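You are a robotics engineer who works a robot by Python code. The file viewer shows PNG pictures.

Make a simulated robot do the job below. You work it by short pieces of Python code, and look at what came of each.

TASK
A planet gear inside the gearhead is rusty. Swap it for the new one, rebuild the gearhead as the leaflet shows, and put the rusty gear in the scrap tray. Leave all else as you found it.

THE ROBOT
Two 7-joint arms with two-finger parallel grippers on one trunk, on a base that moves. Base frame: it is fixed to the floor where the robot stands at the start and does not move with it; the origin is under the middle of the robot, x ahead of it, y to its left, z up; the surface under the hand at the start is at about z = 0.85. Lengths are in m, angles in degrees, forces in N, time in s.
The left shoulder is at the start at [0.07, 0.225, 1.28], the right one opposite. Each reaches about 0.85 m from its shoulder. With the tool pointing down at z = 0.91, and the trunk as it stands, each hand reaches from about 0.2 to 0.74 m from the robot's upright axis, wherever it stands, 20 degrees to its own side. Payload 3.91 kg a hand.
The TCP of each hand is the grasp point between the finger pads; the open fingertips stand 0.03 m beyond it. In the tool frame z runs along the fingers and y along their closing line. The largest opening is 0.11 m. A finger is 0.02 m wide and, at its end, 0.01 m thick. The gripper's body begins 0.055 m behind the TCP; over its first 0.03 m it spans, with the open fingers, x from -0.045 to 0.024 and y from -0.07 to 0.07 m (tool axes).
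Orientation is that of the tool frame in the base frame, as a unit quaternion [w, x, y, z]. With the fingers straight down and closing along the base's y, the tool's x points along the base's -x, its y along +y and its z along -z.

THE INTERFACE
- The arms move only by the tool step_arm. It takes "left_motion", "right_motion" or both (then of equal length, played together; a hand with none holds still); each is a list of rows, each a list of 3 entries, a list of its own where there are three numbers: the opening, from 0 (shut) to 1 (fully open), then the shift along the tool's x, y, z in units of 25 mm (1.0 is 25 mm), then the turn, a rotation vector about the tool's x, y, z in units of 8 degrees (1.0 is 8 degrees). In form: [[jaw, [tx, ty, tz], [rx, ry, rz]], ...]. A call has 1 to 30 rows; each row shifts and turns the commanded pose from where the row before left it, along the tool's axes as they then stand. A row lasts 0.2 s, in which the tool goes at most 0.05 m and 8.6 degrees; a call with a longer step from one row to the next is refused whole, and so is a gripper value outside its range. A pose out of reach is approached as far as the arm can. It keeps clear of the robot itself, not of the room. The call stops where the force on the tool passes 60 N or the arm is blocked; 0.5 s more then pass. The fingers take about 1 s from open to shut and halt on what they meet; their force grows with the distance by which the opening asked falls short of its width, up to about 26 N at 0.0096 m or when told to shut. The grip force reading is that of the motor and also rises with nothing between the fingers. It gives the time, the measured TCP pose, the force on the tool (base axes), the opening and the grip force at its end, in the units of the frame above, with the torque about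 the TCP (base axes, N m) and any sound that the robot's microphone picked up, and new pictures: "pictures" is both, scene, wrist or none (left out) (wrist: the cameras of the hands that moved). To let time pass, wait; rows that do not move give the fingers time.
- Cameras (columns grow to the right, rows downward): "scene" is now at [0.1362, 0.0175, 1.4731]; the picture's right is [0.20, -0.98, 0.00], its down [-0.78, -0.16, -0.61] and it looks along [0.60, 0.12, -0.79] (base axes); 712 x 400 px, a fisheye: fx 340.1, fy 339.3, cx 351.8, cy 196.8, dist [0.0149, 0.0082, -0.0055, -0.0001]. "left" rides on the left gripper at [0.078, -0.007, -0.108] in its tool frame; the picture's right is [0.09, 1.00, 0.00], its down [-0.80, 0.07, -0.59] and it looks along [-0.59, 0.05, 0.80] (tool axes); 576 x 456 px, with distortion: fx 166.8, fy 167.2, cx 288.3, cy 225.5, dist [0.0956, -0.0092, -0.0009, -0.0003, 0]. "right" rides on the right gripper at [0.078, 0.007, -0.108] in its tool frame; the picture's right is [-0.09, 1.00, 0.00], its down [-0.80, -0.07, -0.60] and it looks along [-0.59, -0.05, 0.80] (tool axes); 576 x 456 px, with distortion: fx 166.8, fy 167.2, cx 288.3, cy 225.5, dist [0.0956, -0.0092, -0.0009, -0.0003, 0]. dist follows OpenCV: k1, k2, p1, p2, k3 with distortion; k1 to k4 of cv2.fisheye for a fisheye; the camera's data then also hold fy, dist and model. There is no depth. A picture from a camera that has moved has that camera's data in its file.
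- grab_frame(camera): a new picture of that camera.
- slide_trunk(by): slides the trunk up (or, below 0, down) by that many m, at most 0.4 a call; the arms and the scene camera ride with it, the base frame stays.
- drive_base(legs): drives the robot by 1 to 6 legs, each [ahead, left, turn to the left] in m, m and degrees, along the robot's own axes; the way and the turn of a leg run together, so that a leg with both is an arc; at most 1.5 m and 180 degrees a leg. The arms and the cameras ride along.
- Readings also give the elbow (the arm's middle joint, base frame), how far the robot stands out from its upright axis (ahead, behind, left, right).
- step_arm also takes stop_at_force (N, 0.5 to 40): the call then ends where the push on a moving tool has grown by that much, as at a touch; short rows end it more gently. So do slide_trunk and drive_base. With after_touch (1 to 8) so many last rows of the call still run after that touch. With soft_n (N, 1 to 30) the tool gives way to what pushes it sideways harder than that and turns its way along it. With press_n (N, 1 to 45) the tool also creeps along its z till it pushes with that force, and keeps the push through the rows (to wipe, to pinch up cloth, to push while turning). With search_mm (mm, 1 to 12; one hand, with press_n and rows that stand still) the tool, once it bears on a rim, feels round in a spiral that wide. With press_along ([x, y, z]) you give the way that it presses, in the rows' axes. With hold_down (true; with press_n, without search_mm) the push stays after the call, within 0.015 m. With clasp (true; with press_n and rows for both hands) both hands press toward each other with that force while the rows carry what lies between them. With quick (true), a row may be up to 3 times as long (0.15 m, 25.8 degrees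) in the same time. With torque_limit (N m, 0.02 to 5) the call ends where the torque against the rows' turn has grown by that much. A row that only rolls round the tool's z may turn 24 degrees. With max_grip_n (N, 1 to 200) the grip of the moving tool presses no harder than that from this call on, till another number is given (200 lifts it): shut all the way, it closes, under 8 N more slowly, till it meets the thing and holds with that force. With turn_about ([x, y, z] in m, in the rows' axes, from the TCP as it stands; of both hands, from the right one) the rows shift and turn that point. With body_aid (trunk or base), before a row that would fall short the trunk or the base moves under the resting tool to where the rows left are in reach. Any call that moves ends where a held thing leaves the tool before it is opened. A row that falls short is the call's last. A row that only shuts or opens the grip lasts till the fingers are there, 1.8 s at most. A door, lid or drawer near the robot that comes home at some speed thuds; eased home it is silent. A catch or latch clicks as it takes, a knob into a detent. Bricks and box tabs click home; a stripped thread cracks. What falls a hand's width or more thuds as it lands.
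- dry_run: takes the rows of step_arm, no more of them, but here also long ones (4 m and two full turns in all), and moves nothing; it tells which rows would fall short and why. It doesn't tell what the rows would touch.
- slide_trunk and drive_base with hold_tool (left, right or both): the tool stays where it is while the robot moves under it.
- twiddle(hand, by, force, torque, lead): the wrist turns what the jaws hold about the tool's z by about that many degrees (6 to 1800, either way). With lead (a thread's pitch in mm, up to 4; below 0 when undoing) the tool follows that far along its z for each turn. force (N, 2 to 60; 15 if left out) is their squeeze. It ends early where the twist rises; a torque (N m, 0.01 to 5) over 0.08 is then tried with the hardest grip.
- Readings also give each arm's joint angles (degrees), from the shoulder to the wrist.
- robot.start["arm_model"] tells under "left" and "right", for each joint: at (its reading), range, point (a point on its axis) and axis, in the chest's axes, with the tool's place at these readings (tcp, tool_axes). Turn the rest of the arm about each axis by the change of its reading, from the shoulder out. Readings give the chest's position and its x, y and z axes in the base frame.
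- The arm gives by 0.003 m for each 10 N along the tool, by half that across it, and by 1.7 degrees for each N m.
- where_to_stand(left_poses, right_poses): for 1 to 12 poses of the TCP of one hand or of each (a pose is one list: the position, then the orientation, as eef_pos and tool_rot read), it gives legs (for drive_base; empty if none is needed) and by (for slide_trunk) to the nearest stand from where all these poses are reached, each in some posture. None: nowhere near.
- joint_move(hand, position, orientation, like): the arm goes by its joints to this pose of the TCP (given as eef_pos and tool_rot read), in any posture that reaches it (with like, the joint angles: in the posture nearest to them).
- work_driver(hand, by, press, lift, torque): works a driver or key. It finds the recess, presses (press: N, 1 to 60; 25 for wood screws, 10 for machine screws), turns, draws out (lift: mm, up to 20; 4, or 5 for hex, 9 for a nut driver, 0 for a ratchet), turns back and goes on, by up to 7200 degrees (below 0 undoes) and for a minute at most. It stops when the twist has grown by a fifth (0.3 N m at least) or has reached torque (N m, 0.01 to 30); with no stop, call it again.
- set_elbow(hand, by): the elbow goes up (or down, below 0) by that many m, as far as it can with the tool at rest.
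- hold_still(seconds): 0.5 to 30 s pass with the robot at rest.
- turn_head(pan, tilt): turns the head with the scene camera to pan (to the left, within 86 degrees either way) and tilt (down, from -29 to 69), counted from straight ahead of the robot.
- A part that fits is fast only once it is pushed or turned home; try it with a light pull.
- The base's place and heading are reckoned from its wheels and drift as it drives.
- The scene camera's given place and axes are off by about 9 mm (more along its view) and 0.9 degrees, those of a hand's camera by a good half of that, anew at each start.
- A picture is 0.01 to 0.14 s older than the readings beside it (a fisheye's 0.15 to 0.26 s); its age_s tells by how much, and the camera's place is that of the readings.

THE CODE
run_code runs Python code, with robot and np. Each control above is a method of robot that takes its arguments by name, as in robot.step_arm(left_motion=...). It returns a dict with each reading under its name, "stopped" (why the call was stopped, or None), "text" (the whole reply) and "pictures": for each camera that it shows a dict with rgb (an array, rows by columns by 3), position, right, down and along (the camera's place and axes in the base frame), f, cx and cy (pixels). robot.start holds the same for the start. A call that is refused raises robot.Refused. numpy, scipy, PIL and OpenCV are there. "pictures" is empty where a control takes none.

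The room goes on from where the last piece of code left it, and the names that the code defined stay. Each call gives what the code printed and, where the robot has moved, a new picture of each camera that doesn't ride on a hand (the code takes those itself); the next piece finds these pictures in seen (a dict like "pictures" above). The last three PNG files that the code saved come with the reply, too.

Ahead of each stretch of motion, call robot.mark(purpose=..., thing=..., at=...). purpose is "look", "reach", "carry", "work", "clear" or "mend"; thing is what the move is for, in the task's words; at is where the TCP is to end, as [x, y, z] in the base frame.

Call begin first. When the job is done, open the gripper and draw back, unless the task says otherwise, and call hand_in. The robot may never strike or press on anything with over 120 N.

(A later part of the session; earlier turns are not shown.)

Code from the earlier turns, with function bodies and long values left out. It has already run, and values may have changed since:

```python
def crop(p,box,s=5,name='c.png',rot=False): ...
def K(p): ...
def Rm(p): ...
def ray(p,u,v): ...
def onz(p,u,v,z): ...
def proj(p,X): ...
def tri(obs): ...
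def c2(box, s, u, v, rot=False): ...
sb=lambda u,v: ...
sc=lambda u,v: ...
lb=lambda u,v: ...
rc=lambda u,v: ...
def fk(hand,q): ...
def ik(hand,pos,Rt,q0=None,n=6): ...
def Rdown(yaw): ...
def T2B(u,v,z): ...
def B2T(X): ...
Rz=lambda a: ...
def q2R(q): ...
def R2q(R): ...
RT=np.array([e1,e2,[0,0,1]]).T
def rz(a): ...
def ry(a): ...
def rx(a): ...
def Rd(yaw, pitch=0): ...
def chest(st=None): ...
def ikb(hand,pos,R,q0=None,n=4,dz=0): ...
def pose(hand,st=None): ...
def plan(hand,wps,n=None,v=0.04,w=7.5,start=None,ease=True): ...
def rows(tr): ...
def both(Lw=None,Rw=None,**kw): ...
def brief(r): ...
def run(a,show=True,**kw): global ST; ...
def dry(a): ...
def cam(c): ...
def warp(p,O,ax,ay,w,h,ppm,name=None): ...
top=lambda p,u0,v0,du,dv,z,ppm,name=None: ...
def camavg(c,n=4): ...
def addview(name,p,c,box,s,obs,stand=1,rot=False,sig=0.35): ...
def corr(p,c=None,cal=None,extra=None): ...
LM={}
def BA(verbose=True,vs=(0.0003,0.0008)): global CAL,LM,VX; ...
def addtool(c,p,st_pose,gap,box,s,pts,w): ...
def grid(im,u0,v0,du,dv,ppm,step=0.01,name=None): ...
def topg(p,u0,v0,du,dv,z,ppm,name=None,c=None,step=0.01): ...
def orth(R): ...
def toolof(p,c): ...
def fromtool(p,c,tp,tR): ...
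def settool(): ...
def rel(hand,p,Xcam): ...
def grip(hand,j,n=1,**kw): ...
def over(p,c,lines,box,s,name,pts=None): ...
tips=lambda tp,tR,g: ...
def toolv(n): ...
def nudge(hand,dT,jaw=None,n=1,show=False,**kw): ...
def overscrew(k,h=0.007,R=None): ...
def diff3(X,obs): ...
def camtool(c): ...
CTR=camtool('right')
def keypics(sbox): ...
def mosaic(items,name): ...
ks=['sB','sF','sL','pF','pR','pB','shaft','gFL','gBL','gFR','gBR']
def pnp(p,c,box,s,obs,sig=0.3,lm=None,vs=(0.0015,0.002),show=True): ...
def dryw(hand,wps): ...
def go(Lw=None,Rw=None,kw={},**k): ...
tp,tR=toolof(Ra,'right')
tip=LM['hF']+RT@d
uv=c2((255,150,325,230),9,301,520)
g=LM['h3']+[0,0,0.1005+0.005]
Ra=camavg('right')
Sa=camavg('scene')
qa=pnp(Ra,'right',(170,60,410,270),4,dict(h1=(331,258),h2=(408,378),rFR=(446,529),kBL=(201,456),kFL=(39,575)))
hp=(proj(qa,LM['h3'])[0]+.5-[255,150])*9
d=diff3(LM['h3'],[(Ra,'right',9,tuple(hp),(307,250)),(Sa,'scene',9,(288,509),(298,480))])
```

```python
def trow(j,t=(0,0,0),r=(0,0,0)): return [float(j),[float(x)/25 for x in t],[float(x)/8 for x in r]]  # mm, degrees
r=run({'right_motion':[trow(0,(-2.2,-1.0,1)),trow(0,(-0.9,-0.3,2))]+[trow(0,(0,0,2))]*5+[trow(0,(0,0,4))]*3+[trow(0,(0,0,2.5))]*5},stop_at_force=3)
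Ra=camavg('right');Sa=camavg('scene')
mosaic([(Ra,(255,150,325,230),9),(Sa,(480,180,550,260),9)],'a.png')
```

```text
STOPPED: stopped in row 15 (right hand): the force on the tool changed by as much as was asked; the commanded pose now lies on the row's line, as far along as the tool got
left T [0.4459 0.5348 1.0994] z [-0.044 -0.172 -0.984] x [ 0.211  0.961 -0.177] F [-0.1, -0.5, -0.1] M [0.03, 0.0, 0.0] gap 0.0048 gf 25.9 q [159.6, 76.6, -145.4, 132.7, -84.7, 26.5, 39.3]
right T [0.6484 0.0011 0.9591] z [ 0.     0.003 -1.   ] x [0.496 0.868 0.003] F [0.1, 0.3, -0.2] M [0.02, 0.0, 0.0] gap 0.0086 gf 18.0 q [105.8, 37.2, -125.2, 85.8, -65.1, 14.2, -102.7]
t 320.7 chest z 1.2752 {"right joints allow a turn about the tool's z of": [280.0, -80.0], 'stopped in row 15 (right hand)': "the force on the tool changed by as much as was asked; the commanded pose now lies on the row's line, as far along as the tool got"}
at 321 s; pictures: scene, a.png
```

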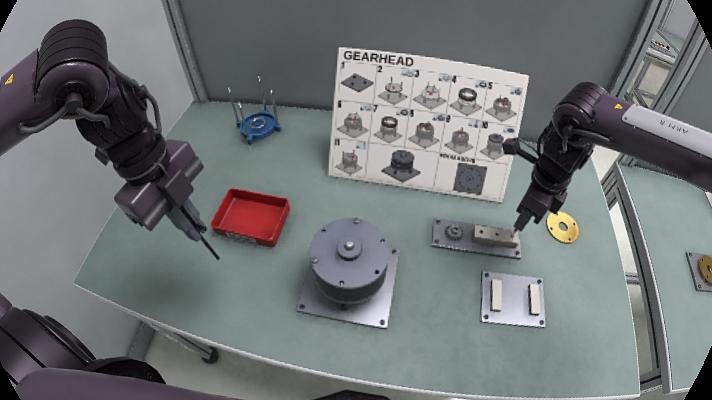

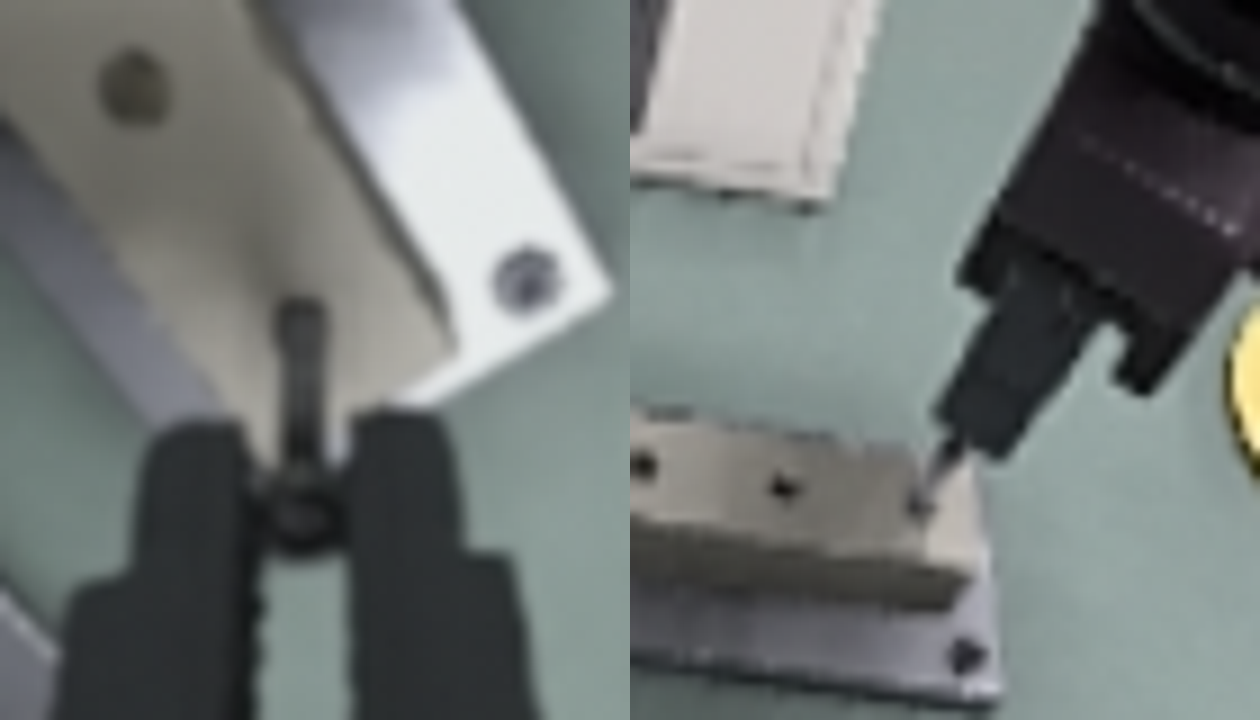

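```python
RACK={'h3':pose('right')}
robot.mark(purpose="clear",thing="front screw",at=list(pose('right')[0]+[0,0,0.02]))
r=run({'right_motion':[trow(0.17)]},show=False)
p0,R0=pose('right');g=LM['sB']*[1,1,0]+[0,0,1.011]
robot.mark(purpose="reach",thing="back screw",at=list(g))
r=go(Rw=[(p0+[0,0,0.02],R0,0.17,0.02),(T2B(0.61,0.15,1.05),Rd(-160)),(g+[0,0,0.025],Rd(-200)),(g,None,0.16,0.015)])
Ra=camavg('right');Sa=camavg('scene')
def pred(p,c,box,s,keys): print({k:((proj(corr(p,c),LM[k])[0]+.5-box[:2])*s).round(0).astype(int).tolist() for k in keys})
BX=(200,110,380,270)
def bright(p,g=1.5): return np.clip(p['rgb']*float(g),0,255).astype(np.uint8)
crop(bright(Ra),BX,6,'a.png');pred(Ra,'right',BX,6,ks)
```

```text
left T [0.4454 0.5354 1.0994] z [-0.044 -0.172 -0.984] x [ 0.211  0.961 -0.177] F [0.2, 0.6, -0.3] M [-0.02, -0.01, -0.02] gap 0.0048 gf 26.0 q [159.4, 76.4, -145.4, 132.9, -84.4, 26.5, 39.6]
right T [0.5737 0.3219 1.0107] z [-0.002  0.002 -1.   ] x [ 0.939 -0.344 -0.003] F [-1.0, 0.3, 0.4] M [0.01, -0.01, -0.02] gap 0.0186 gf 0.1 q [107.4, -3.7, -112.2, 81.0, -69.2, 20.7, 14.9]
t 325.8 chest z 1.2759 {"right joints allow a turn about the tool's z of": [160.0, -160.0]}
{'sB': [536, 577], 'sF': [952, 839], 'sL': [487, 970], 'pF': [740, 971], 'pR': [877, 593], 'pB': [359, 774], 'shaft': [665, 887], 'gFL': [492, 795], 'gBL': [247, 410], 'gFR': [935, 651], 'gBR': [815, 133]}
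at 326 s; pictures: scene, a.png
```

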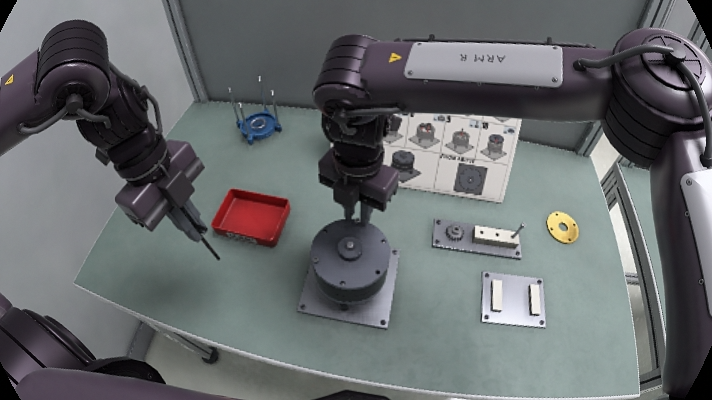

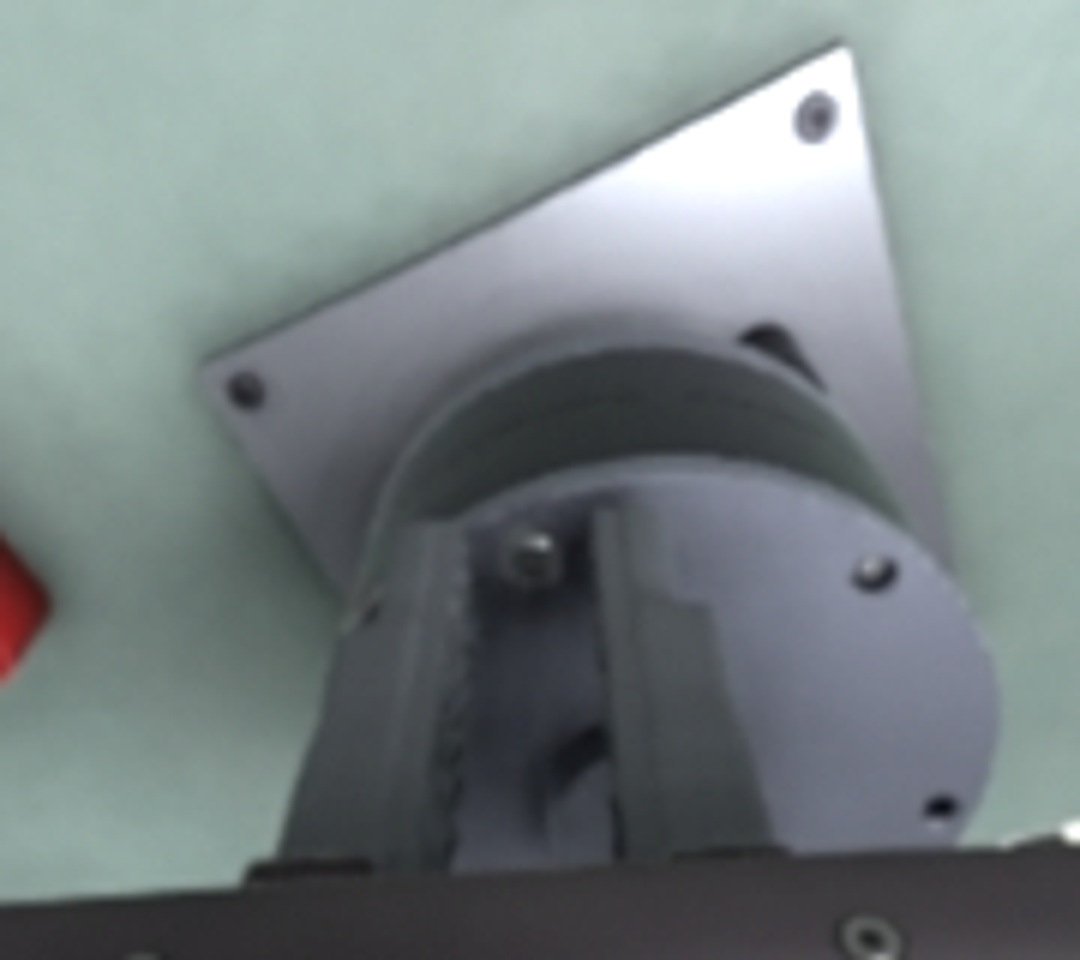

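```python
qa=pnp(Ra,'right',BX,6,dict(gBL=(246,391),gBR=(816,116),pR=(875,573),hF=(940,806),sB=(532,560)),vs=(0.002,0.003))
print(B2T(toolof(Ra,'right')[0]),B2T(qa['tR'][:,2]),(qa['tR'].T@(LM['sB']-qa['tp'])*1000).round(1))
Rb=camavg('right');print(np.abs(Rb['rgb'].astype(int)-Ra['rgb']).mean(),B2T(toolof(Rb,'right')[0]))
```

```text
pnp res [-0.2, 0.5, -0.1, -0.0, -0.0, 0.3, 0.1, -0.1, 0.1, -0.5] d mm [-2.   0.9  1.3] TCP [0.573  0.322  1.0132]
[0.57560862 0.32151416 1.01151828] [-0.00173969  0.00727989 -0.99997199] [-0.2 -0.1 35.8]
0.5147747116634178 [0.57560862 0.32151416 1.01151828]
at 326 s; pictures: none, as the robot has not moved
```

```python
robot.mark(purpose="work",thing="back screw",at=list(LM['sB']*[1,1,0]+[0,0,1.008]))
r=run({'right_motion':[trow(0.15,(-0.1,0,4)),trow(0.15,(-0.1,-0.1,4)),trow(0.15,(0,0,1.7)),trow(0.15),trow(0)]+[trow(0,r=(0,0,-24))]*6},max_grip_n=15)
Ra=camavg('right');crop(bright(Ra),BX,6,'a.png');pred(Ra,'right',BX,6,ks)
```

```text
left T [0.4441 0.535  1.0992] z [-0.042 -0.173 -0.984] x [ 0.211  0.961 -0.178] F [-0.2, 1.0, 0.0] M [-0.05, 0.04, -0.03] gap 0.0048 gf 25.6 q [159.2, 76.2, -145.4, 132.8, -84.1, 26.4, 39.7]
right T [0.5717 0.3227 1.0017] z [-0.005  0.004 -1.   ] x [-0.566  0.825  0.006] F [-1.0, 2.2, 1.7] M [0.07, 0.02, -0.02] gap 0.0091 gf 16.2 q [117.5, -9.0, -126.7, 84.8, -50.4, 30.6, -119.1]
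t 329.3 chest z 1.277 {"right joints allow a turn about the tool's z of": [310.0, -60.0]}
{'sB': [532, 585], 'sF': [-142, 573], 'sL': [15, -231], 'pF': [-337, 98], 'pR': [243, 711], 'pB': [539, 141], 'shaft': [118, 443], 'gFL': [30, -584], 'gBL': [790, 57], 'gFR': [-117, 316], 'gBR': [452, 604]}
at 329 s; pictures: scene, a.png
```

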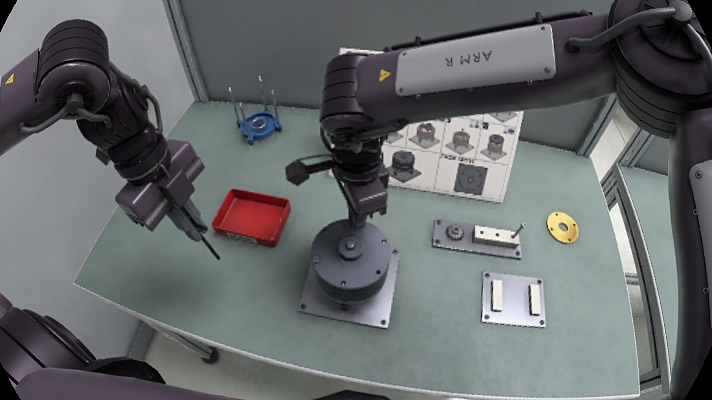

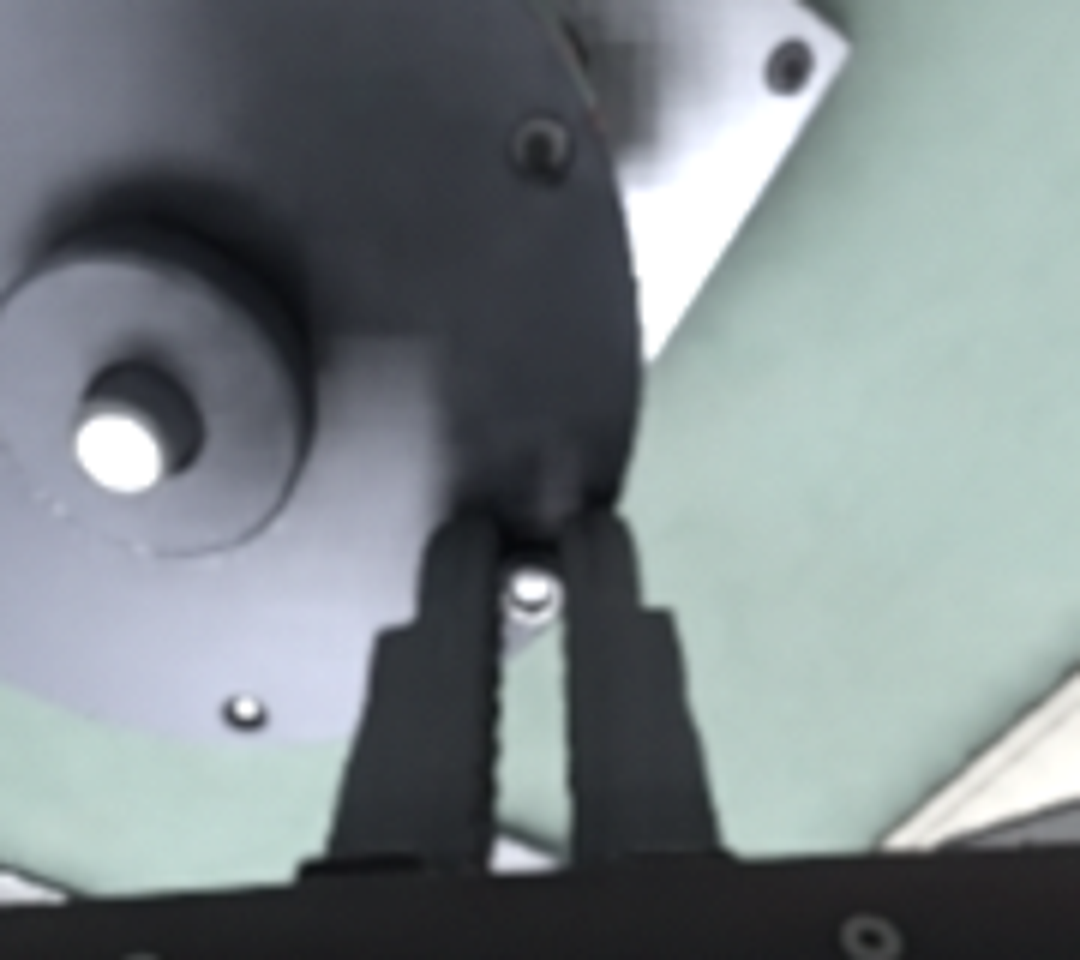

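```python
def cycle(sgn,lift=0.6,n=11,op=0.145):
    # sgn -1 undoes, +1 screws in
    return [trow(op),trow(op,(0,0,sgn*lift),(0,0,-sgn*8))]+[trow(op,r=(0,0,-sgn*24))]*n+[trow(0)]+[trow(0,r=(0,0,sgn*24))]*n+[trow(0,r=(0,0,sgn*8))]
def one(r,h='right'):
    p,R=pose(h,r);print('t',r['time'],B2T(p).round(4),'z',B2T(R[:,2]).round(3),'F',r[h+'_ft_force'],'M',r[h+'_wrist_torque'],'gap',r[h+'_finger_gap'],r[h+'_gripper_force'],'q',r[h+'_joint angles'],r['stopped'] or '',[ (k,v) for k,v in r.items() if 'sound' in k or 'reach' in k or 'mean' in k and h in k])
dry({'right_motion':cycle(-1)})
for i in range(2):
    r=run({'right_motion':cycle(-1)},show=False);one(r)
    if r['stopped'] or np.linalg.norm(r['right_ft_force'])>8: break
Ra=camavg('right');crop(bright(Ra),BX,6,'a.png')
```

```text
26 rows: every row is in reach
t 337.2 [0.5736 0.3215 1.0014] z [-0.001 -0.002 -1.   ] F [-1.3, 0.6, 1.5] M [0.03, 0.02, 0.02] gap 0.0088 16.4 q [117.1, -8.8, -125.9, 84.7, -51.8, 30.0, -119.2]  []
t 343.9 [0.5734 0.322  1.0032] z [-0.001  0.003 -1.   ] F [-0.1, 1.1, 3.0] M [0.0, 0.04, -0.01] gap 0.0092 16.1 q [118.3, -9.3, -127.2, 85.2, -49.7, 30.9, -117.9]  []
at 344 s; pictures: scene, a.png
```

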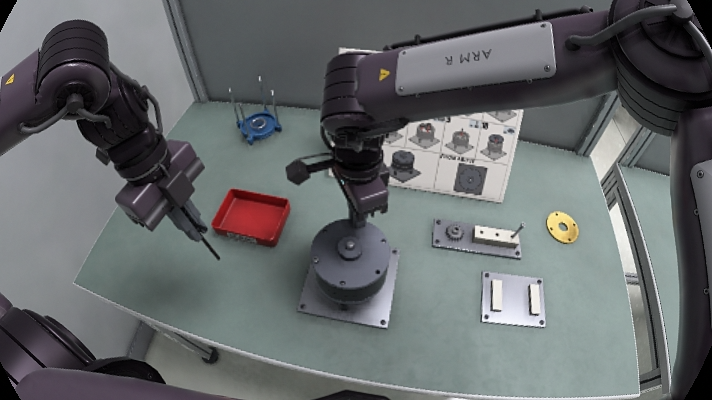

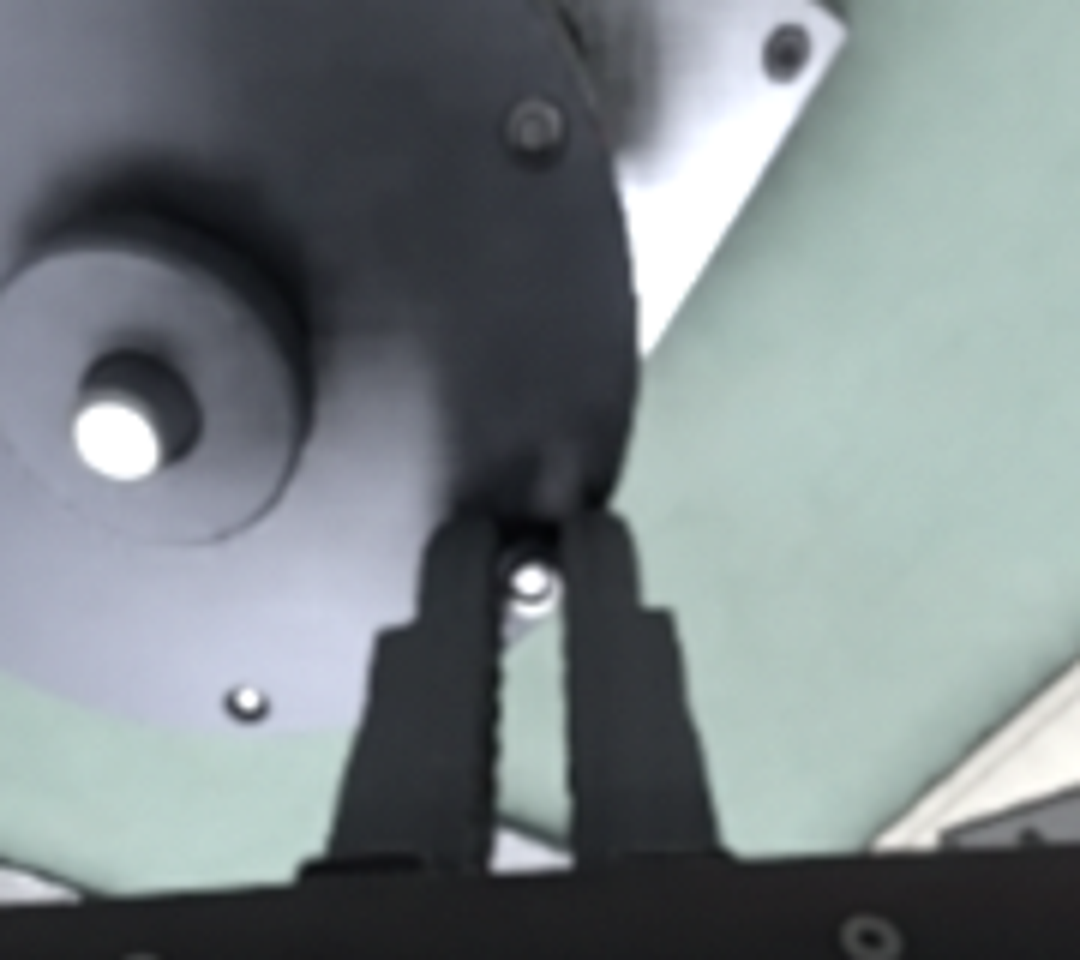

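```python
for i in range(4):
    r=run({'right_motion':cycle(-1)},show=False);one(r)
    if r['stopped'] or np.linalg.norm(r['right_ft_force'])>8: break
r=run({'right_motion':[trow(0,(0,0,-2))]*4},show=False,stop_at_force=4,max_grip_n=200);one(r)
Ra=camavg('right');crop(bright(Ra),BX,6,'a.png')
```

```text
t 351.1 [0.5735 0.3217 1.0037] z [-0.001 -0.002 -1.   ] F [-3.8, 1.4, 1.6] M [0.02, 0.08, 0.01] gap 0.009 16.7 q [117.5, -9.0, -126.4, 84.8, -51.1, 30.3, -118.7]  []
t 358.1 [0.5733 0.3218 1.0042] z [-0.001  0.002 -1.   ] F [-0.6, 1.0, 1.4] M [0.01, 0.04, -0.02] gap 0.0092 16.4 q [118.8, -9.5, -127.8, 85.3, -48.8, 31.4, -117.6]  []
t 364.8 [0.5727 0.3208 1.0039] z [ 0.004  0.001 -1.   ] F [-2.6, 1.2, 2.3] M [0.05, 0.02, 0.03] gap 0.0089 13.7 q [117.9, -8.8, -126.2, 85.1, -51.0, 30.4, -118.5]  []
t 372.0 [0.5741 0.3224 1.0058] z [-0.002  0.001 -1.   ] F [-2.1, 1.1, 0.0] M [0.0, 0.04, 0.01] gap 0.0089 15.9 q [117.8, -9.0, -126.6, 84.9, -50.7, 30.7, -118.6]  []
t 373.1 [0.575  0.3228 1.0119] z [-0.002  0.001 -1.   ] F [0.5, -0.4, 0.4] M [0.0, -0.01, 0.0] gap 0.0086 25.8 q [118.8, -8.8, -126.2, 85.2, -51.1, 31.4, -118.6]  []
at 373 s; pictures: scene, a.png
```

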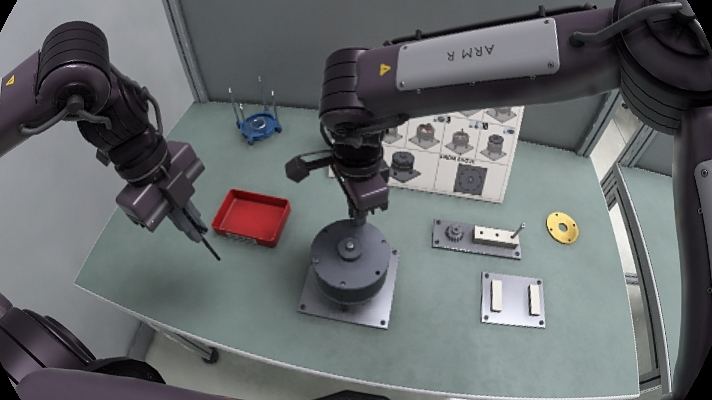

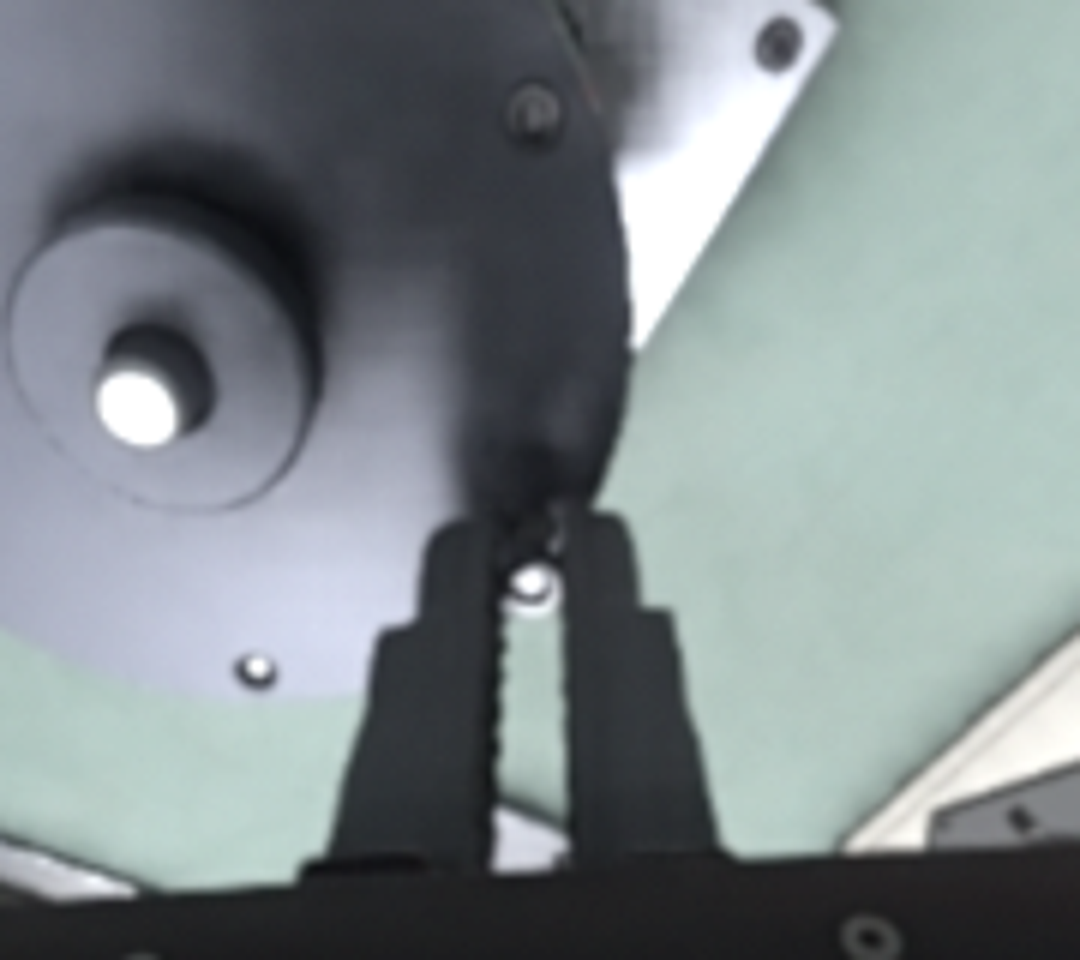

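```python
p0,R0=pose('right');g=LM['h2']+[0,0,0.1005+0.004]+T2B(-0.001,-0.001,0)
top_=np.r_[p0[:2]-T2B(0.001,0.0005,0)[:2],1.086]
robot.mark(purpose="carry",thing="back screw",at=list(g))
r=go(Rw=[(top_,R0,0,0.016),(T2B(0.60,0.22,1.092),Rd(-80),0),(g+[0,0,0.03],Rd(-120),0),(g,None,0,0.015)])
Ra=camavg('right');Sa=camavg('scene')
mosaic([(Ra,(255,150,325,230),9),(Sa,(465,180,535,260),9)],'a.png');crop(Ra,(170,60,410,270),4,'b.png')
```

```text
left T [0.4446 0.536  1.0996] z [-0.045 -0.173 -0.984] x [ 0.211  0.961 -0.179] F [0.7, -0.6, -0.2] M [0.0, -0.02, 0.01] gap 0.0048 gf 26.3 q [159.5, 76.7, -145.4, 132.8, -84.6, 26.4, 39.3]
right T [0.6479 0.0348 0.9913] z [ 0.007  0.004 -1.   ] x [0.5   0.866 0.007] F [0.3, 0.0, 0.4] M [-0.02, 0.02, 0.02] gap 0.0086 gf 25.6 q [111.0, 33.4, -126.4, 88.6, -65.5, 17.7, -96.8]
t 377.6 chest z 1.276 {"right joints allow a turn about the tool's z of": [270.0, -80.0]}
at 378 s; pictures: scene, a.png, b.png
```

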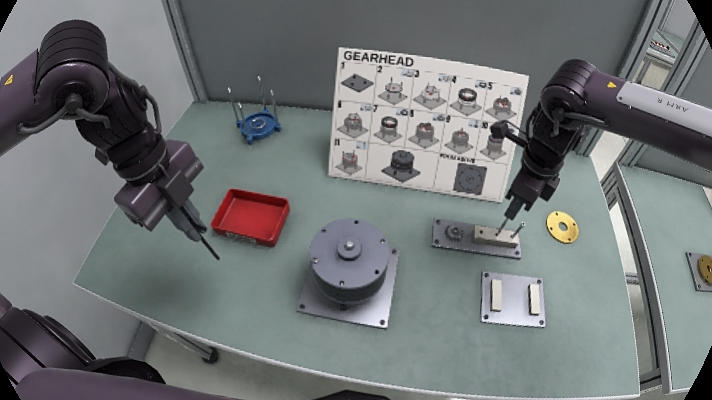

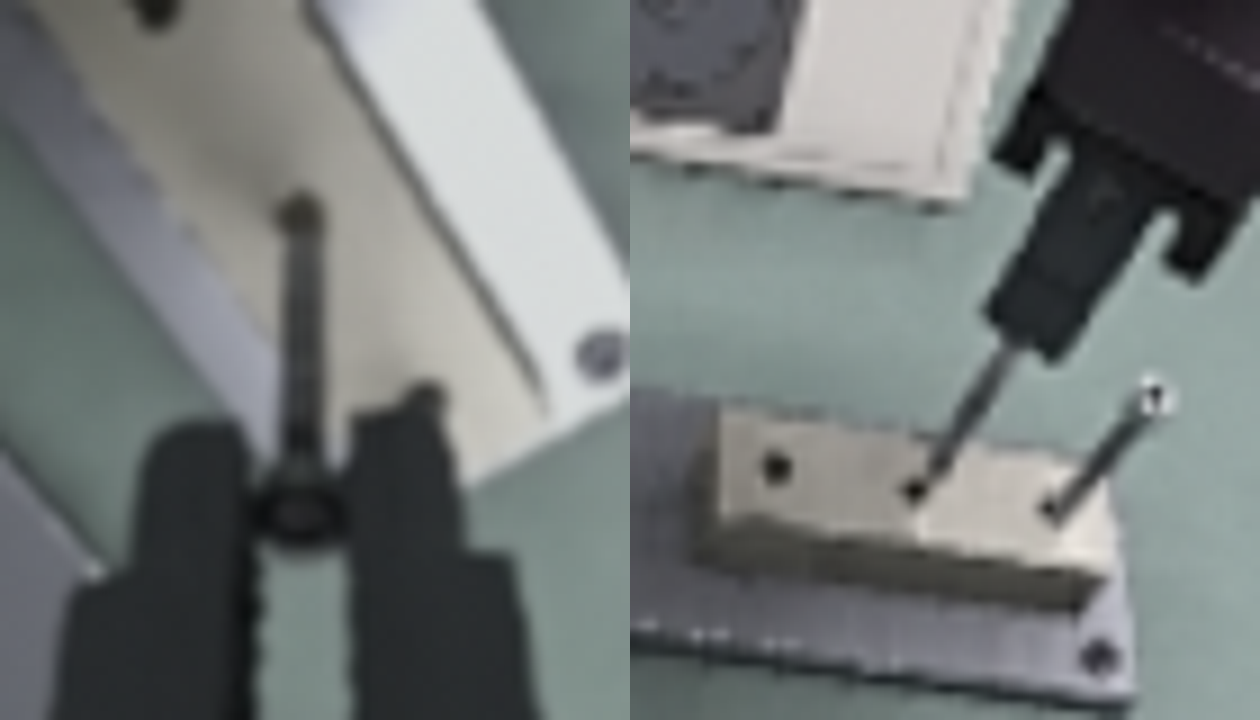

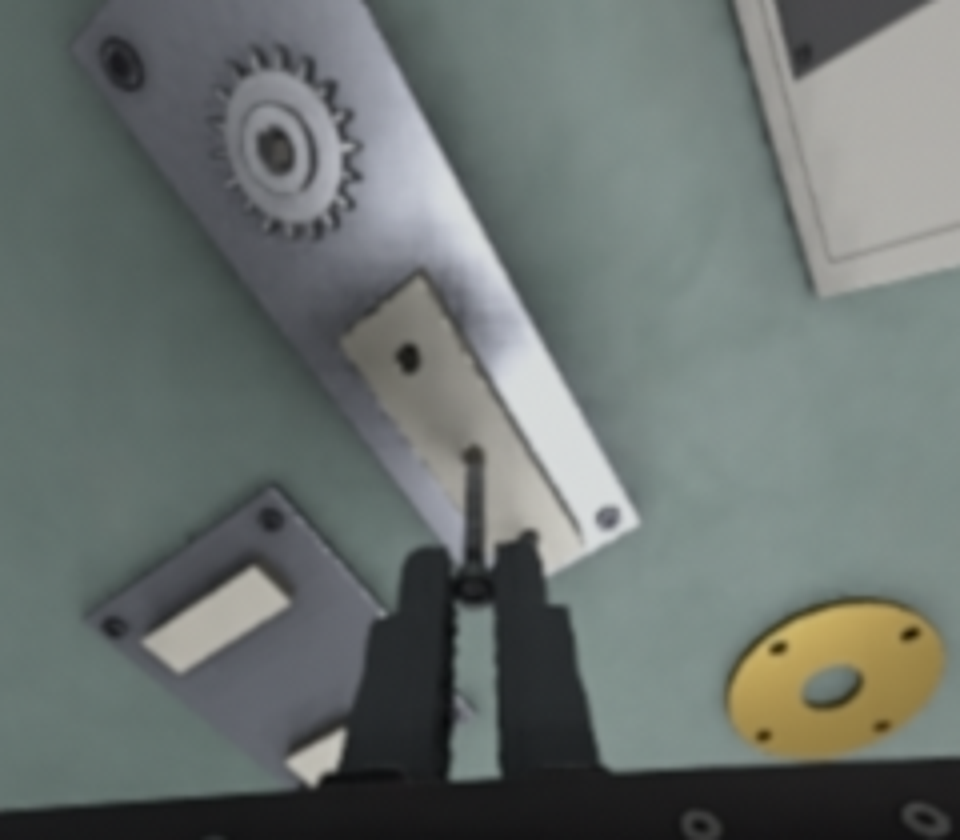

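```python
GP1=pnp(Ra,'right',(170,60,410,270),4,dict(h1=(407,358),h2=(473,455),rFL=(121,65),kBL=(271,519),kFL=(115,627),gear=(275,151)))
qa=GP1
print('h2 in tool',(qa['tR'].T@(LM['h2']-qa['tp'])*1000).round(1))
d=diff3(LM['h2'],[(Ra,'right',9,(300,214),(305,245)),(Sa,'scene',9,(284,489),(303,470))])
print('tip in tool',(qa['tR'].T@(LM['h2']+RT@d-qa['tp'])*1000).round(1))
```

```text
pnp res [0.3, -0.2, 0.2, 0.1, 0.1, -0.0, -0.3, 0.1, -0.3, -0.0, -0.2, 0.1] d mm [1.  0.6 2.7] TCP [0.6488 0.0333 0.9947]
h2 in tool [  2.3  -0.3 109.5]
offset mm [-0.1 -1.5  8.9] res px [ 0.   0.  -0.1 -0. ]
tip in tool [  1.    0.3 100.5]
at 378 s; pictures: none, as the robot has not moved
```

```python
r=run({'right_motion':[trow(0,(1.3,-0.6,2.5))]+[trow(0,(0,0,3))]+[trow(0,(0,0,2))]*4+[trow(0,(0,0,4))]*3+[trow(0,(0,0,2.5))]*5},stop_at_force=3,show=False);one(r)
Ra=camavg('right');Sa=camavg('scene')
mosaic([(Ra,(255,150,325,230),9),(Sa,(465,180,535,260),9)],'a.png')
```

```text
t 380.8 [0.6476 0.0361 0.9591] z [ 0.007  0.004 -1.   ] F [0.3, 0.1, -0.5] M [0.0, 0.01, 0.0] gap 0.0086 26.1 q [107.1, 32.7, -127.0, 87.3, -62.7, 15.3, -96.6] stopped in row 14 (right hand): the force on the tool changed by as much as was asked; the commanded pose now lies on the row's line, as far along as the tool got []
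at 381 s; pictures: scene, a.png
```

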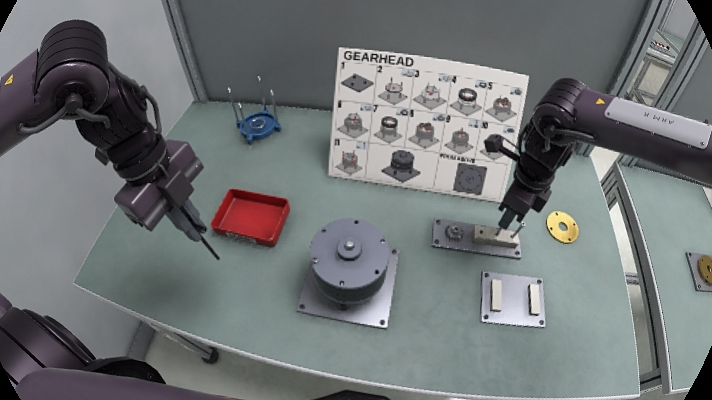

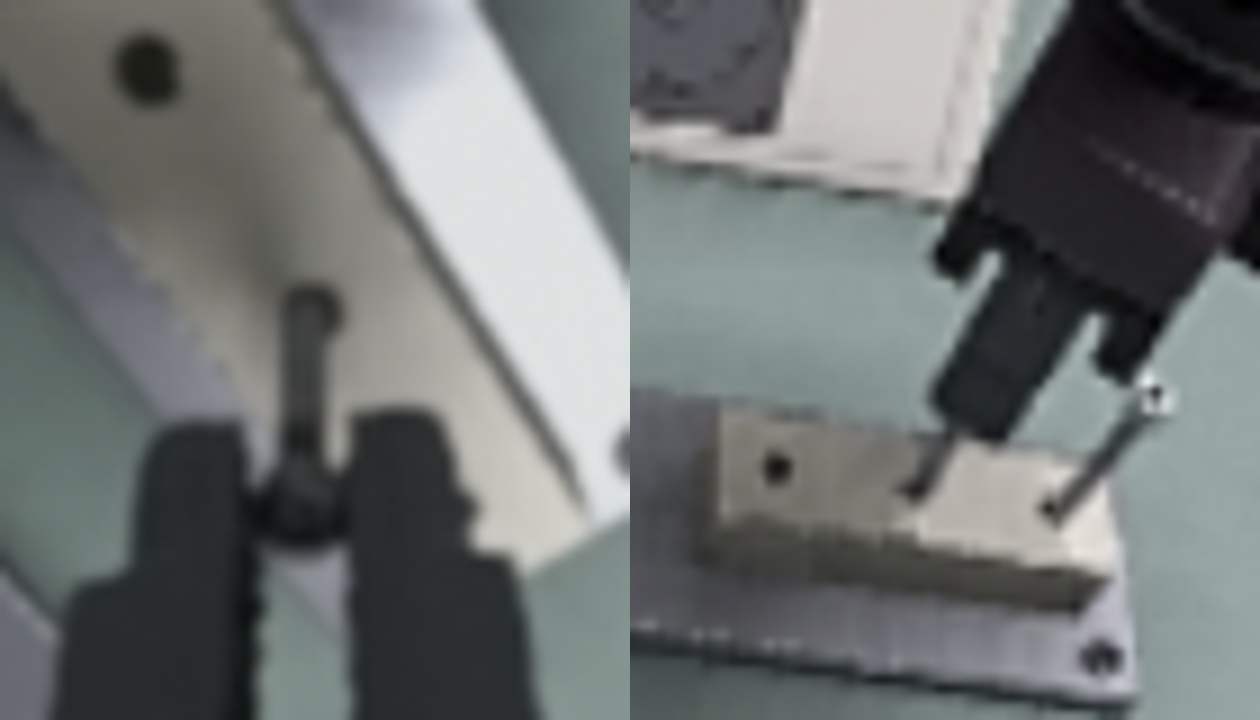

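```python
RACK['h2']=pose('right')
for pos,yaw,tl,lean in [((0.47,0.60,1.10),-100,10,10),((0.48,0.62,1.10),-100,10,15),((0.48,0.64,1.11),-100,5,15),((0.46,0.64,1.11),-100,0,15),((0.50,0.66,1.12),-100,10,25),((0.47,0.68,1.12),-100,-5,20),((0.45,0.66,1.12),-100,-10,10)]:
    R=RT@ry(-lean)@RT.T@Rd(yaw,tl)
    ok=robot.dry_run(left_motion=rows([(*pose('left'),0),(T2B(*pos),R,0)]))['text'][:90]
    print(pos,yaw,tl,lean,B2T(R[:,2]).round(2),ok)
```

```text
(0.47, 0.6, 1.1) -100 10 10 [ 0.14 -0.17 -0.98] left hand would fall short: row 1 (row 1: joint 3, 5 at its end (1 is at the shoulder); sh
(0.48, 0.62, 1.1) -100 10 15 [ 0.23 -0.17 -0.96] left hand would fall short: row 1 (row 1: joint 3, 5 at its end (1 is at the shoulder); sh
(0.48, 0.64, 1.11) -100 5 15 [ 0.24 -0.09 -0.97] left hand would fall short: row 1 (row 1: joint 3, 5 at its end (1 is at the shoulder); sh
(0.46, 0.64, 1.11) -100 0 15 [ 0.26 -0.   -0.97] left hand would fall short: row 1 (row 1: joint 3, 5 at its end (1 is at the shoulder); sh
(0.5, 0.66, 1.12) -100 10 25 [ 0.39 -0.17 -0.91] left hand would fall short: row 1 (row 1: joint 3, 5 at its end (1 is at the shoulder); sh
(0.47, 0.68, 1.12) -100 -5 20 [ 0.35  0.09 -0.93] left hand would fall short: row 1 (row 1: joint 3, 5 at its end (1 is at the shoulder); sh
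(0.45, 0.66, 1.12) -100 -10 10 [ 0.2   0.17 -0.96] left hand would fall short: row 1 (row 1: joint 3, 5 at its end (1 is at the shoulder); sh
at 381 s; pictures: scene
```

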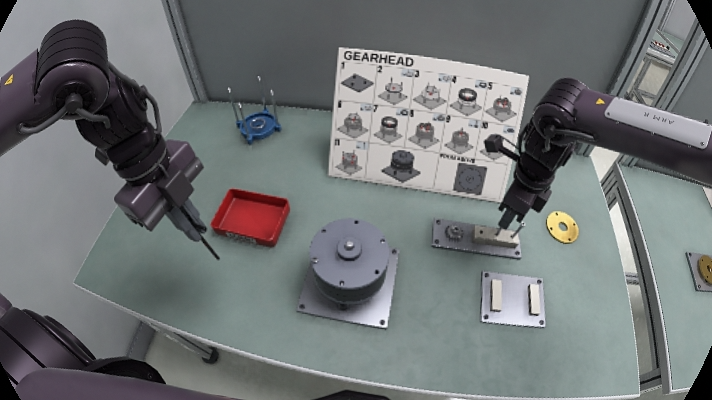

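```python
best=None
for c in [(0.57,0.68,1.09,15),(0.59,0.68,1.09,15),(0.60,0.66,1.09,15),(0.54,0.62,1.08,15)]:
    Lw=[(T2B(0.53,0.59,1.09),Rd(-95,12),0),(T2B(*c[:3]),Rd(-82,c[3]),0)]
    if dryw('left',Lw): best=c;break
print(best)
if best:
    robot.mark(purpose="clear",thing="back screw",at=list(pose('right')[0]+[0,0,0.02]))
    r=run({'right_motion':[trow(0.17)]},show=False)
    p0,R0=pose('right');g=LM['sL']*[1,1,0]+[0,0,1.012]
    robot.mark(purpose="reach",thing="left screw",at=list(g))
    r=go(Lw=Lw,Rw=[(p0+[0,0,0.02],R0,0.17,0.02),(T2B(0.59,0.17,1.05),Rd(-160)),(T2B(0.51,0.335,1.05),Rd(-215)),(g+[0,0,0.02],Rd(-225)),(g,None,0.16,0.012)])
    Ra=camavg('right');crop(bright(Ra),BX,6,'a.png');pred(Ra,'right',BX,6,ks+['hF','hB'])
```

```text
(0.57, 0.68, 1.09, 15)
left T [0.5704 0.68   1.0903] z [ 0.034 -0.256 -0.966] x [-0.134  0.957 -0.259] F [0.5, -0.1, 0.1] M [0.0, -0.02, 0.02] gap 0.0048 gf 25.8 q [141.9, 70.3, -142.9, 90.7, -80.8, 29.0, 23.8]
right T [0.4864 0.3758 1.0113] z [-0.004  0.001 -1.   ] x [ 0.709 -0.706 -0.003] F [1.0, 0.3, 0.0] M [0.01, 0.03, 0.0] gap 0.018 gf 0.1 q [107.3, -10.4, -106.5, 89.1, -70.5, 17.2, 54.5]
t 386.5 chest z 1.2783 {"left joints allow a turn about the tool's z of": [190.0, -150.0], "right joints allow a turn about the tool's z of": [120.0, -120.0]}
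{'sB': [209, -300], 'sF': [1139, -53], 'sL': [537, 566], 'pF': [893, 441], 'pR': [794, -609], 'pB': [226, 309], 'shaft': [638, 197], 'gFL': [596, 519], 'gBL': [95, 99], 'gFR': [1103, 9], 'gBR': [564, -907], 'hF': [1118, -54], 'hB': [221, -292]}
at 387 s; pictures: scene, a.png
```

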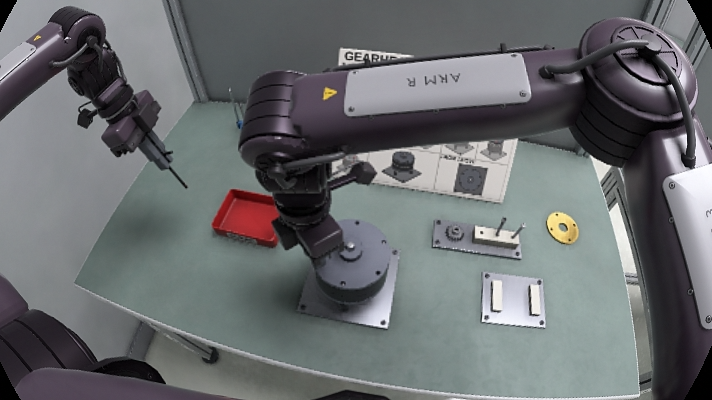

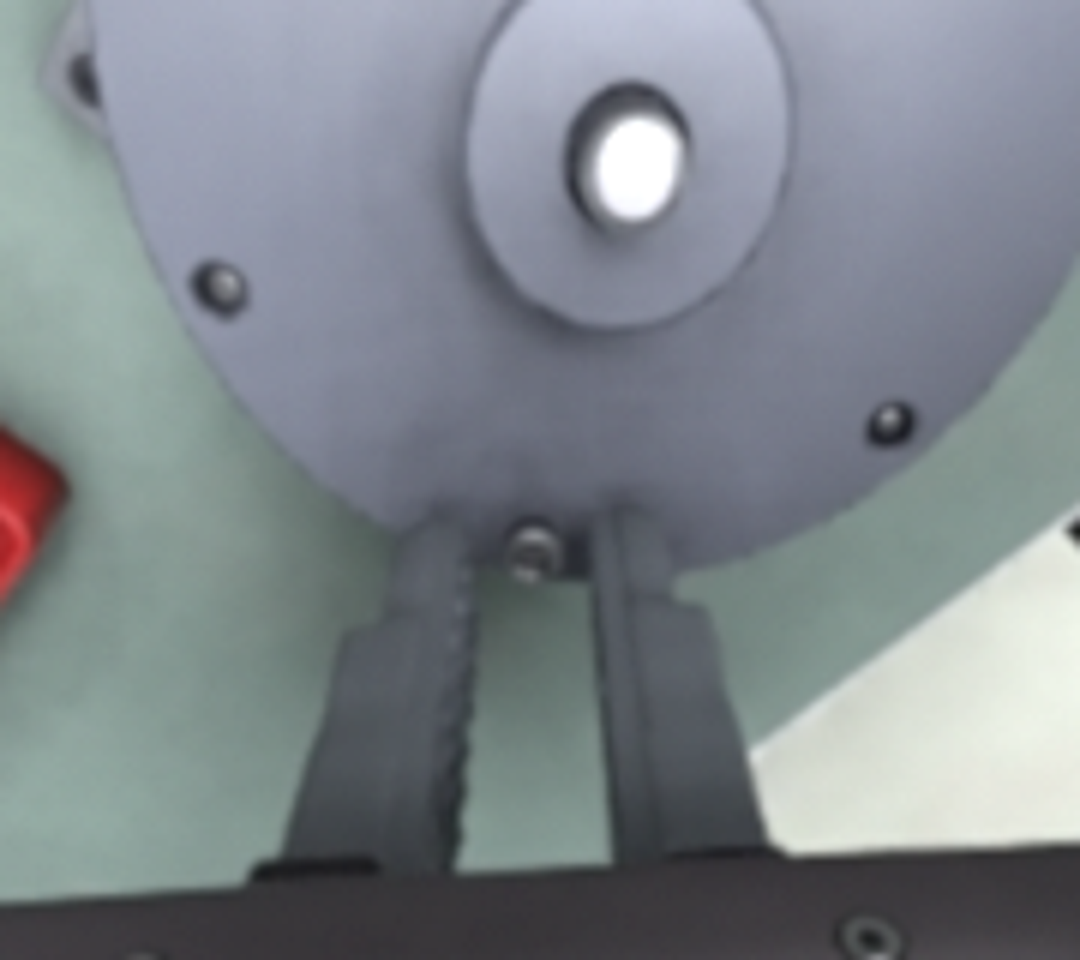

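```python
qa=pnp(Ra,'right',BX,6,dict(pB=(219,288),pF=(890,423),shaft=(635,169),sL=(533,552)),vs=(0.002,0.003))
st=(qa['tR'].T@(LM['sL']-qa['tp'])*1000);print(B2T(qa['tR'][:,2]),st.round(1))
dry({'right_motion':[trow(0.15,(0,0,10))]+[trow(0,r=(0,0,-24))]*9})
dry({'right_motion':[trow(0.15,(0,0,10))]+[trow(0,r=(0,0,-24))]*7+[trow(0,r=(0,0,24))]*11})
```

```text
pnp res [0.0, 0.0, 0.2, 0.1, -0.2, 0.1, -0.0, -0.2] d mm [-1.1  2.3  0.5] TCP [0.485  0.3756 1.0126]
[-0.0036284  -0.00497185 -0.99998106] [ 1.2  0.  35.3]
10 rows: every row is in reach
19 rows: every row is in reach
at 387 s; pictures: scene
```

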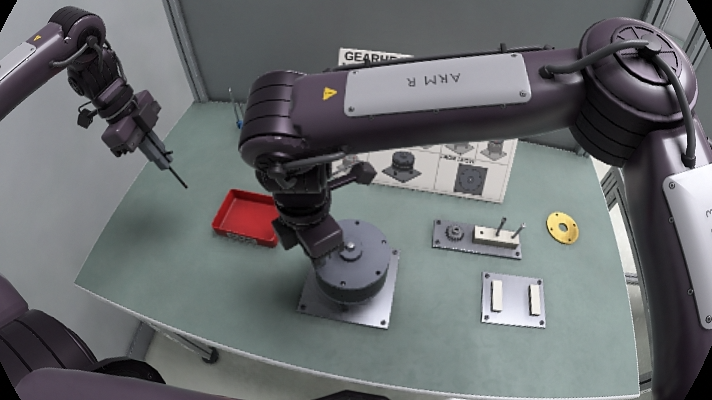

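```python
robot.mark(purpose="work",thing="left screw",at=list(LM['sL']*[1,1,0]+[0,0,1.008]))
r=run({'right_motion':[trow(0.15,(0.6,0,4)),trow(0.15,(0.5,0,3.6)),trow(0.15,(0,0,1.5)),trow(0.15),trow(0)]+[trow(0,r=(0,0,-24))]*8},max_grip_n=15,show=False);one(r)
for i in range(6):
    if r['stopped'] or np.linalg.norm(r['right_ft_force'])>8 or abs(r['right_wrist_torque'][2])>0.08 or not 0.008<r['right_finger_gap']<0.0105 or any('reach' in k for k in r): print('halt');break
    r=run({'right_motion':cycle(-1)},show=False);one(r)
else:
    r=run({'right_motion':[trow(0,(0,0,-2))]*4},show=False,stop_at_force=4,max_grip_n=200);one(r)
Ra=camavg('right');crop(bright(Ra),BX,6,'a.png')
```

```text
t 390.4 [0.4852 0.3756 1.0025] z [-0.01   0.003 -1.   ] F [-2.0, 5.8, -0.4] M [0.17, 0.07, 0.01] gap 0.0087 16.7 q [121.0, -15.1, -119.9, 93.2, -49.2, 28.0, -127.3]  []
t 398.1 [0.4852 0.3749 1.0035] z [-0.008  0.003 -1.   ] F [-1.7, 4.7, 1.7] M [0.13, 0.06, 0.02] gap 0.0087 15.0 q [121.4, -15.3, -120.2, 93.2, -48.7, 28.2, -126.9]  []
t 406.4 [0.4854 0.3746 1.004 ] z [-0.009  0.007 -1.   ] F [-1.1, 4.6, 1.4] M [0.15, 0.02, -0.02] gap 0.0089 16.2 q [120.0, -14.5, -119.1, 93.0, -50.7, 27.2, -127.8]  []
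t 414.3 [0.4862 0.3745 1.0044] z [-0.008  0.005 -1.   ] F [-1.1, 3.8, 1.6] M [0.13, 0.02, -0.01] gap 0.0087 15.6 q [121.0, -15.0, -119.9, 93.2, -49.3, 27.9, -127.4]  []
t 421.9 [0.4859 0.3747 1.0043] z [-0.004 -0.002 -1.   ] F [-2.4, 3.9, 0.7] M [0.12, 0.06, 0.0] gap 0.0092 16.0 q [120.9, -15.1, -119.6, 93.1, -50.0, 27.7, -127.2]  []
t 429.9 [0.4857 0.3751 1.0057] z [-0.008  0.003 -1.   ] F [-3.1, 2.8, 1.7] M [0.11, 0.08, 0.02] gap 0.0087 16.2 q [121.1, -15.1, -119.7, 93.0, -49.6, 28.1, -127.0]  []
t 437.3 [0.4869 0.3752 1.0066] z [-0.008  0.003 -1.   ] F [-1.0, 3.0, 1.9] M [0.05, 0.04, 0.01] gap 0.0092 16.4 q [121.4, -15.1, -119.9, 93.3, -49.2, 28.3, -126.8]  []
t 438.4 [0.4884 0.3746 1.0138] z [-0.004  0.    -1.   ] F [-0.2, 0.6, -0.7] M [0.01, 0.01, 0.0] gap 0.0087 25.5 q [122.4, -14.8, -119.3, 93.4, -49.8, 29.0, -126.7]  []
at 438 s; pictures: scene, a.png
```

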